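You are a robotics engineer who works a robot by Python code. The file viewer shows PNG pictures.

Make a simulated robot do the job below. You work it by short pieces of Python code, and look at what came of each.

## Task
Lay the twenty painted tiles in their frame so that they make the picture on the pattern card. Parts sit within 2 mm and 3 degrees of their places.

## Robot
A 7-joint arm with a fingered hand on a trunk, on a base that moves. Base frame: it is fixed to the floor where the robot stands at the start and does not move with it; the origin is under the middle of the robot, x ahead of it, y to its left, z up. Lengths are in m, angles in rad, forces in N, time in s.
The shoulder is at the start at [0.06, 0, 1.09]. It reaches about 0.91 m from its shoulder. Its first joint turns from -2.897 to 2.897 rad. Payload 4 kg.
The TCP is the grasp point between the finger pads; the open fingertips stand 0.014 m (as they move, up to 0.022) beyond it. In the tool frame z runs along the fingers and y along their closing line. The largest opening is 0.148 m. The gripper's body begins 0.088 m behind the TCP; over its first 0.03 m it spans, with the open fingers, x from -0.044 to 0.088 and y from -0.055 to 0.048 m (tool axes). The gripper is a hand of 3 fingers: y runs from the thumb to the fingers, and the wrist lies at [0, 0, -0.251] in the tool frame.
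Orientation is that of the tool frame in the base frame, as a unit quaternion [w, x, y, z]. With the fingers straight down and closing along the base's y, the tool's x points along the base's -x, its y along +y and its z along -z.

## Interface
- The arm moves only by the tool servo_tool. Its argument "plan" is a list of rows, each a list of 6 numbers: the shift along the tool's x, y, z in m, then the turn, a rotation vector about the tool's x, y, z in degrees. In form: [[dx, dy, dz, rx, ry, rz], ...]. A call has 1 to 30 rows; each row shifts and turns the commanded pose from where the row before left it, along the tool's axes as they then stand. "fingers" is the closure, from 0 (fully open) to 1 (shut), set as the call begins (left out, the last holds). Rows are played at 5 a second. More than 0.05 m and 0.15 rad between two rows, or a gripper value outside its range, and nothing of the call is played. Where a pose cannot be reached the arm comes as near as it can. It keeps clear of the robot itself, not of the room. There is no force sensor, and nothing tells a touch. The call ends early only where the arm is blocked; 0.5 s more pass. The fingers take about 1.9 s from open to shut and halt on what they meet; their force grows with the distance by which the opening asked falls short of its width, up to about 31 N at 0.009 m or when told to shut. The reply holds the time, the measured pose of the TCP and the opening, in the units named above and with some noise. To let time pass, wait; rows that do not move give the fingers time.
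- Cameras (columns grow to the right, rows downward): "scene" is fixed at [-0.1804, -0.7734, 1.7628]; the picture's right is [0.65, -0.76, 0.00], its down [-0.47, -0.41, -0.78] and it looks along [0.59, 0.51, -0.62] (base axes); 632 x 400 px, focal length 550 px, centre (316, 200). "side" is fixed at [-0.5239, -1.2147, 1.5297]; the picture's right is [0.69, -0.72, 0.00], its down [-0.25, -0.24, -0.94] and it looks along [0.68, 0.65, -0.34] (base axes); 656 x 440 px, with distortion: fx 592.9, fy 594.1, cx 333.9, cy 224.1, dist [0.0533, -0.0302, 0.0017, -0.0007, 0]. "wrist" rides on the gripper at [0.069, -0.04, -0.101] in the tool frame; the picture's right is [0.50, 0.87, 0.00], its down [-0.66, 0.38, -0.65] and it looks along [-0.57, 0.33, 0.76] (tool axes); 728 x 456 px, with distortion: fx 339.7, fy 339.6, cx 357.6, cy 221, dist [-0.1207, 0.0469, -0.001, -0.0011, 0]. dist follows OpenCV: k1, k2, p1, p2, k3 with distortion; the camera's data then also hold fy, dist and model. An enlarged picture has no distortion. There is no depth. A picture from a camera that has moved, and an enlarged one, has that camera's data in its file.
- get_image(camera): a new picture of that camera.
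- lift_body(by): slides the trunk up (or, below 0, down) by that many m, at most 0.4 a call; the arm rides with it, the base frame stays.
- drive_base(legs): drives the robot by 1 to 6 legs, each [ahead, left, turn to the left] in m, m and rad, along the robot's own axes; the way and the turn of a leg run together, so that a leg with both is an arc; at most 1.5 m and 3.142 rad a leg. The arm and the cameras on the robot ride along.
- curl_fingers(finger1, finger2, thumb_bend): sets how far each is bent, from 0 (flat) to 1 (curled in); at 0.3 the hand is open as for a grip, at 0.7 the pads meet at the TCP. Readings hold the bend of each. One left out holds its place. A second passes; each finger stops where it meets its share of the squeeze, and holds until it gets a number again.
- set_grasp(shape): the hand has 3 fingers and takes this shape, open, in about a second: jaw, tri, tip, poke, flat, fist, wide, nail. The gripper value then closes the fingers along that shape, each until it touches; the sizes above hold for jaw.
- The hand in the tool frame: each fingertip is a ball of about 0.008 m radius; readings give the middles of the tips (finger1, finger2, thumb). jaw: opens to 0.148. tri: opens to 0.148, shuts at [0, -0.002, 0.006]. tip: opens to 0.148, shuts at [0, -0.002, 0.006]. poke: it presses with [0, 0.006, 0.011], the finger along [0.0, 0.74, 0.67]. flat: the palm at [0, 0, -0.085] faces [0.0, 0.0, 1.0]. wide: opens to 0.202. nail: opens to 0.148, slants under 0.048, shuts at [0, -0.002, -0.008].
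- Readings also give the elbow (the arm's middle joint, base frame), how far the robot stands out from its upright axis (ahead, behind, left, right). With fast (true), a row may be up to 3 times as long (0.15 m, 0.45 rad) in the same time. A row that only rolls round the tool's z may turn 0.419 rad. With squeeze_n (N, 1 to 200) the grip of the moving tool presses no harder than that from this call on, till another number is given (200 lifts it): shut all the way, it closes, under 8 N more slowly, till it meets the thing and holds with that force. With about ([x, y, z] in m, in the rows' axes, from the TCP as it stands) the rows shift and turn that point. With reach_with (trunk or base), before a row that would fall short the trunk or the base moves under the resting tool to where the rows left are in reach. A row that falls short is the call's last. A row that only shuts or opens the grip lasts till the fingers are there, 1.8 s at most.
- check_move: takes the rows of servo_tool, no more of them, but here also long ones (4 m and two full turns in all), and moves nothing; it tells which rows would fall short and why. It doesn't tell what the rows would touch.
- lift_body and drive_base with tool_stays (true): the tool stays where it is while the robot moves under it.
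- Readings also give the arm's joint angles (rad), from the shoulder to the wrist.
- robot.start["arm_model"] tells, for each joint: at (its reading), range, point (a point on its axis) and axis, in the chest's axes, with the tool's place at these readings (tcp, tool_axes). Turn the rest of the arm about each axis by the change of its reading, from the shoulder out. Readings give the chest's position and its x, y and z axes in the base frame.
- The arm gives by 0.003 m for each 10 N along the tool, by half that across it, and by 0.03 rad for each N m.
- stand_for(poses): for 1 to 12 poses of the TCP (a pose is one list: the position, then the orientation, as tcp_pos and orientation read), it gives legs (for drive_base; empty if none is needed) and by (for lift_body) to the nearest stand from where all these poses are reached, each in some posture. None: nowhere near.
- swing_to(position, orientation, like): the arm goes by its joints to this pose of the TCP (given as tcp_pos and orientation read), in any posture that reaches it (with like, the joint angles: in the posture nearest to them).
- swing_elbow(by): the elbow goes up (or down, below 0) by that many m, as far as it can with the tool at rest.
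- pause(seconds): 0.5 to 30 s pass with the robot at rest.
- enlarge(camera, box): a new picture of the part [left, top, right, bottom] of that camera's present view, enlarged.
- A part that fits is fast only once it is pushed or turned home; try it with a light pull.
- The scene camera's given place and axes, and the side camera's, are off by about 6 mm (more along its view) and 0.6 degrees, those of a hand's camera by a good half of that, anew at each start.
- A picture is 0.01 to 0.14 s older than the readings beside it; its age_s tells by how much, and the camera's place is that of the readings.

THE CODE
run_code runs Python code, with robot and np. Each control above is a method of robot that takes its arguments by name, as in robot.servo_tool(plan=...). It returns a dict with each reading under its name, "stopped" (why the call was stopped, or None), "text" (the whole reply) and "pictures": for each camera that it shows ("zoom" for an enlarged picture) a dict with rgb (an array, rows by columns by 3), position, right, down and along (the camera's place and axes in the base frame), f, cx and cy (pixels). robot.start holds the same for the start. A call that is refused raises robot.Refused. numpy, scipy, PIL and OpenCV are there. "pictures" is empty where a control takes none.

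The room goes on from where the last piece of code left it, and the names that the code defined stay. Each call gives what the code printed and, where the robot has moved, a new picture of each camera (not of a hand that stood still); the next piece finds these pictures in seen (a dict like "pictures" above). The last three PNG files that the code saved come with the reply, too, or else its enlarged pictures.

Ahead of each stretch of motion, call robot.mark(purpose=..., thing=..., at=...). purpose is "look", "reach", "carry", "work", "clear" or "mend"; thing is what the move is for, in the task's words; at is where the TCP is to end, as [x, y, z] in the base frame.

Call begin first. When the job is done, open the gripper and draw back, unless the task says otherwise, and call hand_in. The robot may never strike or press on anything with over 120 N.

Request:
begin()

```text
The code runs in /workdir/runs/start0.
time_s: 0.0
tcp_pos: [0.3791, -0.1075, 1.1432]
orientation: [-0.001, 0.001, 1.0, 0.0]
width: 0.1479
shape: jaw
bend: [0.3, 0.3, 0.3]
fingertips: [[0.0713, 0.0411, 0.0064], [-0.0711, 0.0414, 0.0063], [-0.0002, -0.0819, 0.0053]]
joint angles: [-0.045, -0.07, -0.351, 1.854, -0.024, 1.353, -1.871]
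elbow: [0.0696, -0.0121, 1.426]
trunk travel left (down, up): [-0.525, 0.065]
robot x, y, heading: [-0.0005, 0.0013, -0.004]
stands out: [0.463, 0.285, 0.318, 0.261]
chest position: [-0.0002, 0.0004, 1.0906]
chest axes: [[1.0, 0.0, 0.0], [0.0, 1.0, 0.0], [0.0, 0.0, 1.0]]
at 0 s; pictures: scene, wrist, side
```

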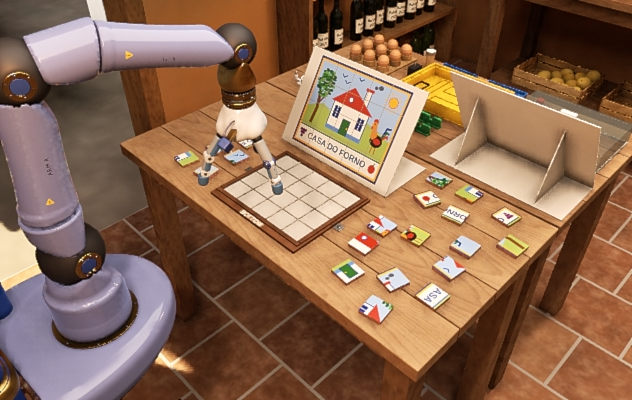

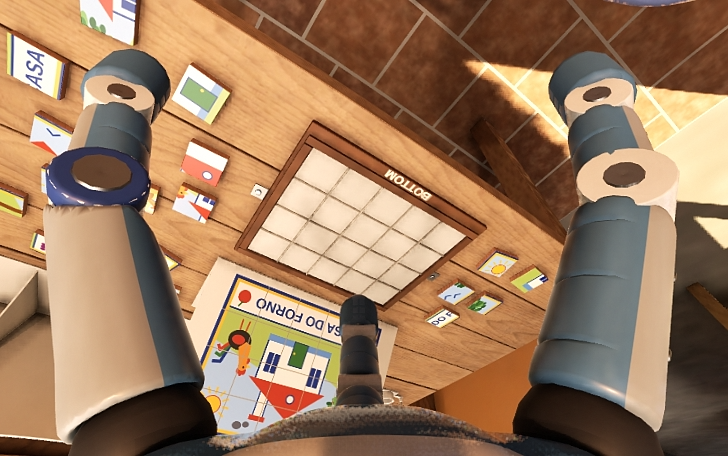

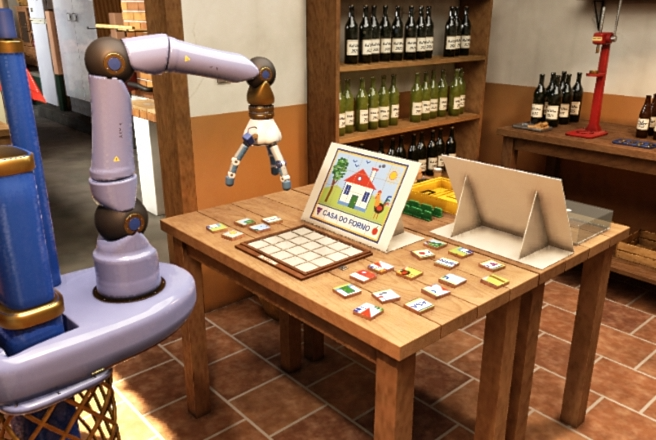

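```python
import numpy as np, cv2, os, json
from PIL import Image
print(robot.start.keys())
print(robot.start['arm_model'])
for k,v in robot.start['pictures'].items():
    print(k,{a:b for a,b in v.items() if a!='rgb'})
def save(name,rgb): Image.fromarray(np.asarray(rgb).astype(np.uint8)).save(name)
Z={}
def zoom(name,cam,box):
    r=robot.enlarge(camera=cam,box=box); p=r['pictures']['zoom']; Z[name]=p; save(name+'.png',p['rgb']); print(name,p['rgb'].shape,{a:b for a,b in p.items() if a!='rgb'}); return p
zoom('s_card','scene',[275,40,435,200])
zoom('s_right','scene',[320,160,540,330])
zoom('s_frame','scene',[160,125,380,260])
```

```text
dict_keys(['stopped', 'text', 'time_s', 'tcp_pos', 'orientation', 'width', 'shape', 'bend', 'fingertips', 'joint angles', 'elbow', 'trunk travel left (down, up)', 'robot x, y, heading', 'stands out', 'chest position', 'chest axes', 'pictures', 'arm_model'])
{'at': [-0.04555, -0.06912, -0.35133, 1.85424, -0.02443, 1.35211, -1.87064], 'range': [[-2.86234, 2.86234], [-1.46608, 2.05949], [-2.56563, 2.56563], [0.03491, 2.56563], [-2.86234, 2.86234], [-2.00713, 2.00713], [-3.00197, 3.00197]], 'point': [[0.06, 0.0, -0.1617], [0.06, 0.0, 0.0002], [0.053, -0.0004, 0.1009], [0.0715, -0.0121, 0.3384], [0.1753, -0.0451, 0.3516], [0.3804, -0.1085, 0.3039], [0.3804, -0.1085, 0.2339]], 'axis': [[0.0, 0.0, -1.0], [-0.0456, 0.999, 0.0], [-0.069, -0.0032, 0.9976], [0.3002, 0.9536, 0.0238], [0.9327, -0.2882, -0.2168], [0.2953, 0.9554, 0.0], [0.0, 0.0, -1.0]], 'slides': [False, False, False, False, False, False, False], 'tcp': [0.3804, -0.1085, 0.0532], 'tool_axes': [[-1.0, -0.0002, 0.0], [-0.0002, 1.0, 0.0], [0.0, 0.0, -1.0]]}
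scene {'position': array([-0.1804, -0.7734,  1.7628]), 'right': array([ 0.6524, -0.7579,  0.    ]), 'down': array([-0.4735, -0.4076, -0.7808]), 'along': array([ 0.5918,  0.5094, -0.6247]), 'f': 549.5, 'cx': 316.0, 'cy': 200.0, 'age_s': 0.101}
wrist {'position': array([ 0.312 , -0.1469,  1.2438]), 'right': array([-5.010e-01,  8.655e-01,  1.000e-04]), 'down': array([0.6546, 0.3788, 0.6543]), 'along': array([ 0.5663,  0.3279, -0.7562]), 'f': 339.7, 'cx': 357.6, 'cy': 221.0, 'fy': 339.6, 'dist': array([-0.1207,  0.0469, -0.001 , -0.0011,  0.    ]), 'model': 'radial', 'age_s': 0.025}
side {'position': array([-0.5239, -1.2147,  1.5297]), 'right': array([ 0.6928, -0.7212,  0.    ]), 'down': array([-0.2457, -0.236 , -0.9402]), 'along': array([ 0.678 ,  0.6513, -0.3407]), 'f': 592.9, 'cx': 333.9, 'cy': 224.1, 'fy': 594.1, 'dist': array([ 0.0533, -0.0302,  0.0017, -0.0007,  0.    ]), 'model': 'radial', 'age_s': 0.097}
s_card (400, 632, 3) {'position': array([-0.1804, -0.7734,  1.7628]), 'right': array([ 0.6524, -0.7579,  0.    ]), 'down': array([-0.4735, -0.4076, -0.7808]), 'along': array([ 0.5918,  0.5094, -0.6247]), 'f': 1373.7, 'cx': 218.5, 'cy': 400.0, 'age_s': 0.101}
s_right (400, 632, 3) {'position': array([-0.1804, -0.7734,  1.7628]), 'right': array([ 0.6524, -0.7579,  0.    ]), 'down': array([-0.4735, -0.4076, -0.7808]), 'along': array([ 0.5918,  0.5094, -0.6247]), 'f': 1292.9, 'cx': 47.8, 'cy': 94.1, 'age_s': 0.101}
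s_frame (400, 632, 3) {'position': array([-0.1804, -0.7734,  1.7628]), 'right': array([ 0.6524, -0.7579,  0.    ]), 'down': array([-0.4735, -0.4076, -0.7808]), 'along': array([ 0.5918,  0.5094, -0.6247]), 'f': 1578.6, 'cx': 448.1, 'cy': 221.5, 'age_s': 0.101}
at 0 s; pictures: s_card.png, s_right.png, s_frame.png
```

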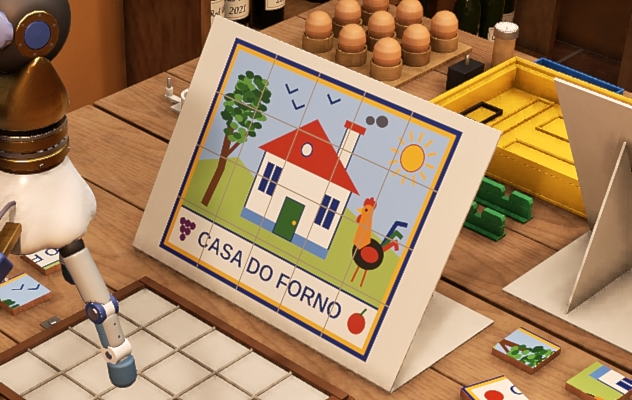

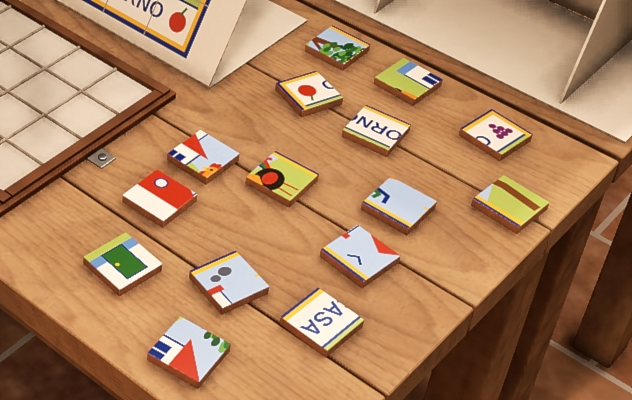

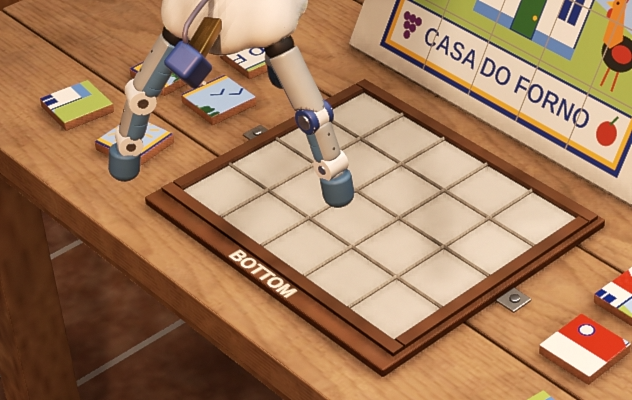

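```python
zoom('s_card2','scene',[290,50,420,190])
zoom('s_fr_a','scene',[260,190,365,256])
zoom('side_fr','side',[235,215,375,285])
```

```text
s_card2 (400, 632, 3) {'position': array([-0.1804, -0.7734,  1.7628]), 'right': array([ 0.6524, -0.7579,  0.    ]), 'down': array([-0.4735, -0.4076, -0.7808]), 'along': array([ 0.5918,  0.5094, -0.6247]), 'f': 1570.0, 'cx': 204.6, 'cy': 428.6, 'age_s': 0.101}
s_fr_a (400, 632, 3) {'position': array([-0.1804, -0.7734,  1.7628]), 'right': array([ 0.6524, -0.7579,  0.    ]), 'down': array([-0.4735, -0.4076, -0.7808]), 'along': array([ 0.5918,  0.5094, -0.6247]), 'f': 3307.4, 'cx': 337.1, 'cy': 61.6, 'age_s': 0.101}
side_fr (444, 656, 3) {'position': array([-0.5239, -1.2147,  1.5297]), 'right': array([ 0.6928, -0.7212,  0.    ]), 'down': array([-0.2457, -0.236 , -0.9402]), 'along': array([ 0.678 ,  0.6513, -0.3407]), 'f': 2782.5, 'cx': 463.2, 'cy': 100.8, 'age_s': 0.097}
at 0 s; pictures: s_card2.png, s_fr_a.png, side_fr.png
```

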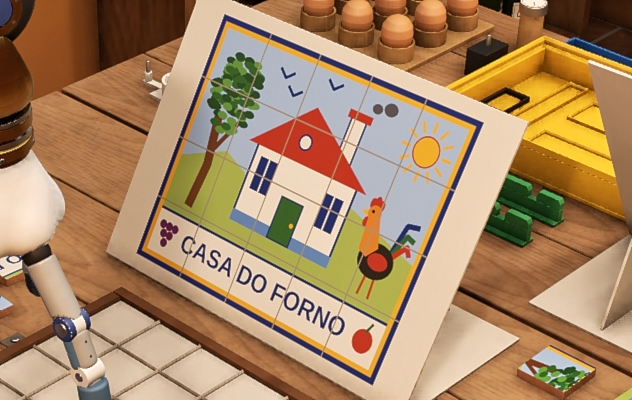

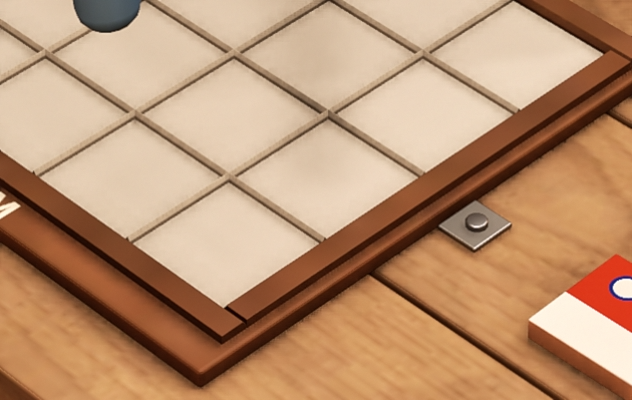

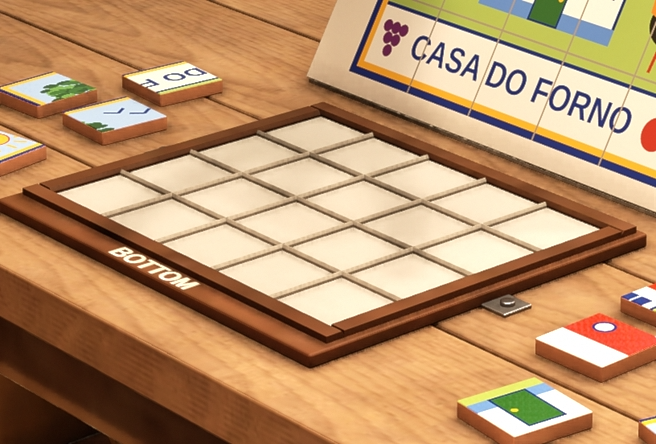

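```python
zoom('w_frame','wrist',[225,110,500,320])
zoom('w_left','wrist',[415,235,560,335])
zoom('w_card','wrist',[190,260,400,440])
```

```text
w_frame (453, 728, 3) {'position': array([ 0.312 , -0.1469,  1.2438]), 'right': array([-5.010e-01,  8.655e-01,  1.000e-04]), 'down': array([0.6546, 0.3788, 0.6543]), 'along': array([ 0.5663,  0.3279, -0.7562]), 'f': 710.0, 'cx': 352.4, 'cy': 239.5, 'age_s': 0.025}
w_left (453, 728, 3) {'position': array([ 0.312 , -0.1469,  1.2438]), 'right': array([-5.010e-01,  8.655e-01,  1.000e-04]), 'down': array([0.6546, 0.3788, 0.6543]), 'along': array([ 0.5663,  0.3279, -0.7562]), 'f': 1447.2, 'cx': -214.3, 'cy': -60.1, 'age_s': 0.025}
w_card (453, 728, 3) {'position': array([ 0.312 , -0.1469,  1.2438]), 'right': array([-5.010e-01,  8.655e-01,  1.000e-04]), 'down': array([0.6546, 0.3788, 0.6543]), 'along': array([ 0.5663,  0.3279, -0.7562]), 'f': 789.0, 'cx': 519.6, 'cy': -91.2, 'age_s': 0.025}
at 0 s; pictures: w_frame.png, w_left.png, w_card.png
```

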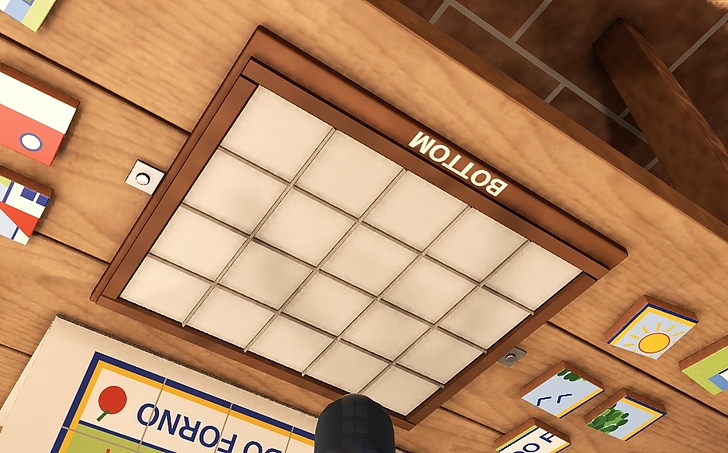

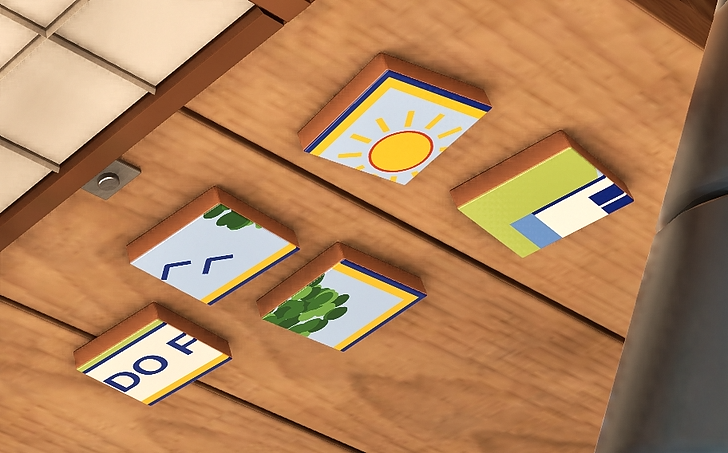

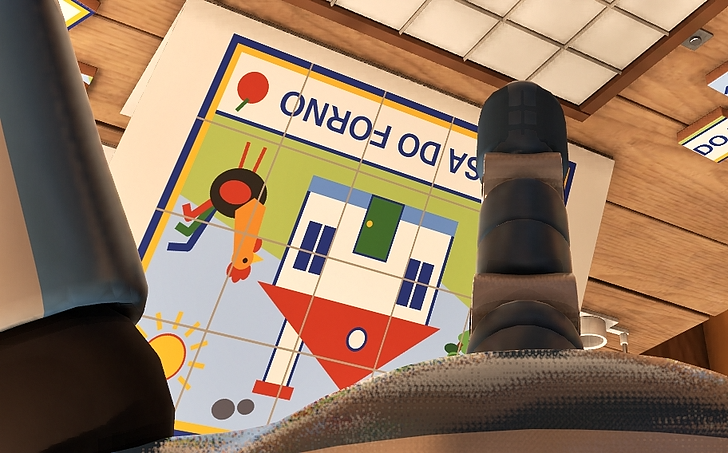

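```python
from scipy.spatial.transform import Rotation as Rot
from scipy.optimize import least_squares
def camR(p):
    R=np.array([p['right'],p['down'],p['along']],float)
    u,s,vt=np.linalg.svd(R); return u@vt
def proj(p,X):
    X=np.atleast_2d(X); c=(X-p['position'])@camR(p).T
    x=c[:,0]/c[:,2]; y=c[:,1]/c[:,2]
    if 'dist' in p:
        k1,k2,p1,p2,k3=p['dist']; r2=x*x+y*y; d=1+k1*r2+k2*r2*r2+k3*r2**3
        x,y=x*d+2*p1*x*y+p2*(r2+2*x*x), y*d+p1*(r2+2*y*y)+2*p2*x*y
    return np.stack([p['f']*x+p['cx'],p.get('fy',p['f'])*y+p['cy']],1)
def ray(p,uv):
    uv=np.atleast_2d(np.array(uv,float))
    x=(uv[:,0]-p['cx'])/p['f']; y=(uv[:,1]-p['cy'])/p.get('fy',p['f'])
    if 'dist' in p:
        k1,k2,p1,p2,k3=p['dist']; x0,y0=x.copy(),y.copy()
        for i in range(30):
            r2=x*x+y*y; d=1+k1*r2+k2*r2*r2+k3*r2**3
            x,y=(x0-(2*p1*x*y+p2*(r2+2*x*x)))/d,(y0-(p1*(r2+2*y*y)+2*p2*x*y))/d
    d=np.stack([x,y,np.ones_like(x)],1)@camR(p); return d/np.linalg.norm(d,axis=1,keepdims=True)
def onz(p,uv,z):
    d=ray(p,uv); t=(z-p['position'][2])/d[:,2]; return p['position']+d*t[:,None]
def tri(obs):
    A=np.zeros((3,3)); b=np.zeros(3)
    for p,uv in obs:
        d=ray(p,uv)[0]; M=np.eye(3)-np.outer(d,d); A+=M; b+=M@p['position']
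    X=np.linalg.solve(A,b)
    return X,[np.linalg.norm(np.cross(X-p['position'],ray(p,uv)[0])) for p,uv in obs]
np.set_printoptions(precision=4,suppress=True,linewidth=160)
# inner corners
print(tri([(Z['s_frame'],(395,337)),(Z['side_fr'],(331,324)),(Z['w_frame'],(259,85))]))
print(tri([(Z['s_frame'],(184,189)),(Z['side_fr'],(57,191)),(Z['w_frame'],(583,273))]))
print(tri([(Z['s_frame'],(575,216)),(Z['side_fr'],(600,227)),(Z['w_frame'],(119,297))]))
print(tri([(Z['s_frame'],(364,93)),(Z['side_fr'],(320,114)),(Z['w_frame'],(405,416))]))
zoom('s_t1','scene',[325,205,430,300])
zoom('s_t2','scene',[405,165,535,265])
zoom('s_t3','scene',[345,245,475,330])
```

```text
(array([ 0.543 , -0.0839,  0.8265]), [np.float64(0.00899539969641824), np.float64(0.006082625347582021), np.float64(0.0036078652271187336)])
(array([0.5726, 0.2232, 0.8183]), [np.float64(0.00873713594614049), np.float64(0.003952642211892107), np.float64(0.004956797950263441)])
(array([ 0.7781, -0.1   ,  0.8268]), [np.float64(0.009379681626568387), np.float64(0.009365517270525231), np.float64(0.003014819051150467)])
(array([0.8145, 0.2086, 0.815 ]), [np.float64(0.008014889209303896), np.float64(0.008083922600858467), np.float64(0.0033239290536789625)])
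s_t1 (400, 632, 3) {'position': array([-0.1804, -0.7734,  1.7628]), 'right': array([ 0.6524, -0.7579,  0.    ]), 'down': array([-0.4735, -0.4076, -0.7808]), 'along': array([ 0.5918,  0.5094, -0.6247]), 'f': 2313.7, 'cx': 57.1, 'cy': -21.1, 'age_s': 0.101}
s_t2 (400, 632, 3) {'position': array([-0.1804, -0.7734,  1.7628]), 'right': array([ 0.6524, -0.7579,  0.    ]), 'down': array([-0.4735, -0.4076, -0.7808]), 'along': array([ 0.5918,  0.5094, -0.6247]), 'f': 2198.0, 'cx': -300.0, 'cy': 140.0, 'age_s': 0.101}
s_t3 (400, 632, 3) {'position': array([-0.1804, -0.7734,  1.7628]), 'right': array([ 0.6524, -0.7579,  0.    ]), 'down': array([-0.4735, -0.4076, -0.7808]), 'along': array([ 0.5918,  0.5094, -0.6247]), 'f': 2585.9, 'cx': -126.4, 'cy': -211.8, 'age_s': 0.101}
at 0 s; pictures: s_t1.png, s_t2.png, s_t3.png
```

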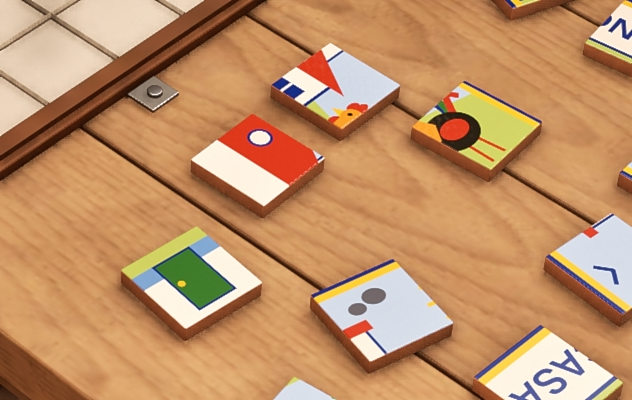

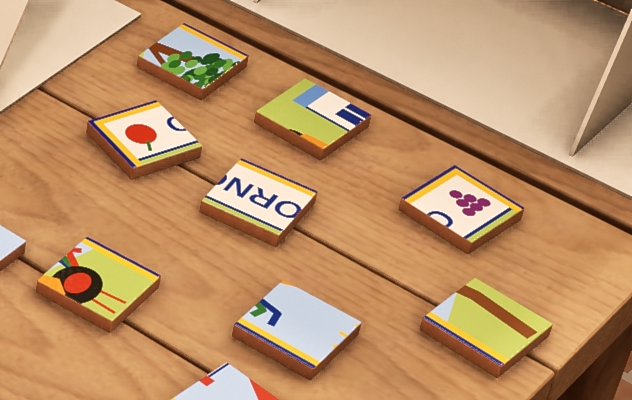

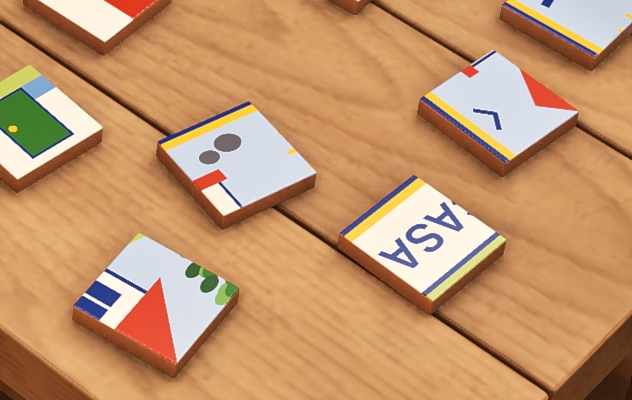

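```python
import time, pickle
def mosaic(cam,box,f,step):
    l,t,r,b=box; sw,sh=step
    nx=max(1,int(np.ceil((r-l-8)/(sw-8)))); ny=max(1,int(np.ceil((b-t-8)/(sh-8))))
    ps=[]
    for y in (np.linspace(t,b-sh,ny) if ny>1 else [t]):
        for x in (np.linspace(l,r-sw,nx) if nx>1 else [l]):
            ps.append(robot.enlarge(camera=cam,box=[int(x),int(y),int(x)+sw,int(y)+sh])['pictures']['zoom'])
    return stitch(ps,f)
def stitch(ps,f):
    ext=np.array([[-p['cx']/p['f'],-p['cy']/p['f'],(p['rgb'].shape[1]-p['cx'])/p['f'],(p['rgb'].shape[0]-p['cy'])/p['f']] for p in ps])
    x0,y0=ext[:,0].min(),ext[:,1].min(); x1,y1=ext[:,2].max(),ext[:,3].max()
    W,H=int((x1-x0)*f),int((y1-y0)*f); cx,cy=-x0*f,-y0*f
    acc=np.zeros((H,W,3),np.float32); ws=np.zeros((H,W),np.float32)
    for p in ps:
        s=f/p['f']; h,w=p['rgb'].shape[:2]
        # pixel centres at +0.5
        M=np.array([[s,0,cx-s*p['cx']+0.5*s-0.5],[0,s,cy-s*p['cy']+0.5*s-0.5]])
        wt=np.minimum.outer(np.minimum(np.arange(h),np.arange(h)[::-1]),np.minimum(np.arange(w),np.arange(w)[::-1])).astype(np.float32)**2
        ww=cv2.warpAffine(wt,M,(W,H)); acc+=cv2.warpAffine(p['rgb'].astype(np.float32),M,(W,H),flags=cv2.INTER_CUBIC)*ww[...,None]; ws+=ww
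    q={k:v for k,v in ps[0].items() if k!='rgb'}
    q['position']=np.mean([p['position'] for p in ps],0)
    for k in ('right','down','along'): q[k]=np.mean([p[k] for p in ps],0)
    q.update(f=f,cx=cx-0.5,cy=cy-0.5,rgb=np.clip(acc/np.maximum(ws,1e-6)[...,None],0,255).astype(np.uint8)); q['parts']=ps
    return q
t0=time.time()
MS=mosaic('scene',[165,45,540,330],3300,(105,66)); print(time.time()-t0,MS['rgb'].shape)
MD=mosaic('side',[200,140,520,325],3560,(109,73)); print(time.time()-t0,MD['rgb'].shape)
MW=mosaic('wrist',[0,0,570,440],1700,(140,88)); print(time.time()-t0,MW['rgb'].shape)
save('MS.png',MS['rgb']);save('MD.png',MD['rgb']);save('MW.png',MW['rgb'])
print([ (p['position'],p['along']) for p in MW['parts'][:5]])
```

```text
17.849234104156494 (1714, 2252, 3)
31.351372957229614 (1112, 1914, 3)
72.2585608959198 (2381, 3112, 3)
[(array([ 0.312 , -0.1469,  1.2438]), array([ 0.5663,  0.3279, -0.7562])), (array([ 0.312 , -0.1469,  1.2438]), array([ 0.5663,  0.3279, -0.7562])), (array([ 0.312 , -0.1469,  1.2438]), array([ 0.5663,  0.3279, -0.7562])), (array([ 0.312 , -0.1469,  1.2438]), array([ 0.5663,  0.3279, -0.7562])), (array([ 0.312 , -0.1469,  1.2438]), array([ 0.5663,  0.3279, -0.7562]))]
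at 0 s; pictures: MD.png
```

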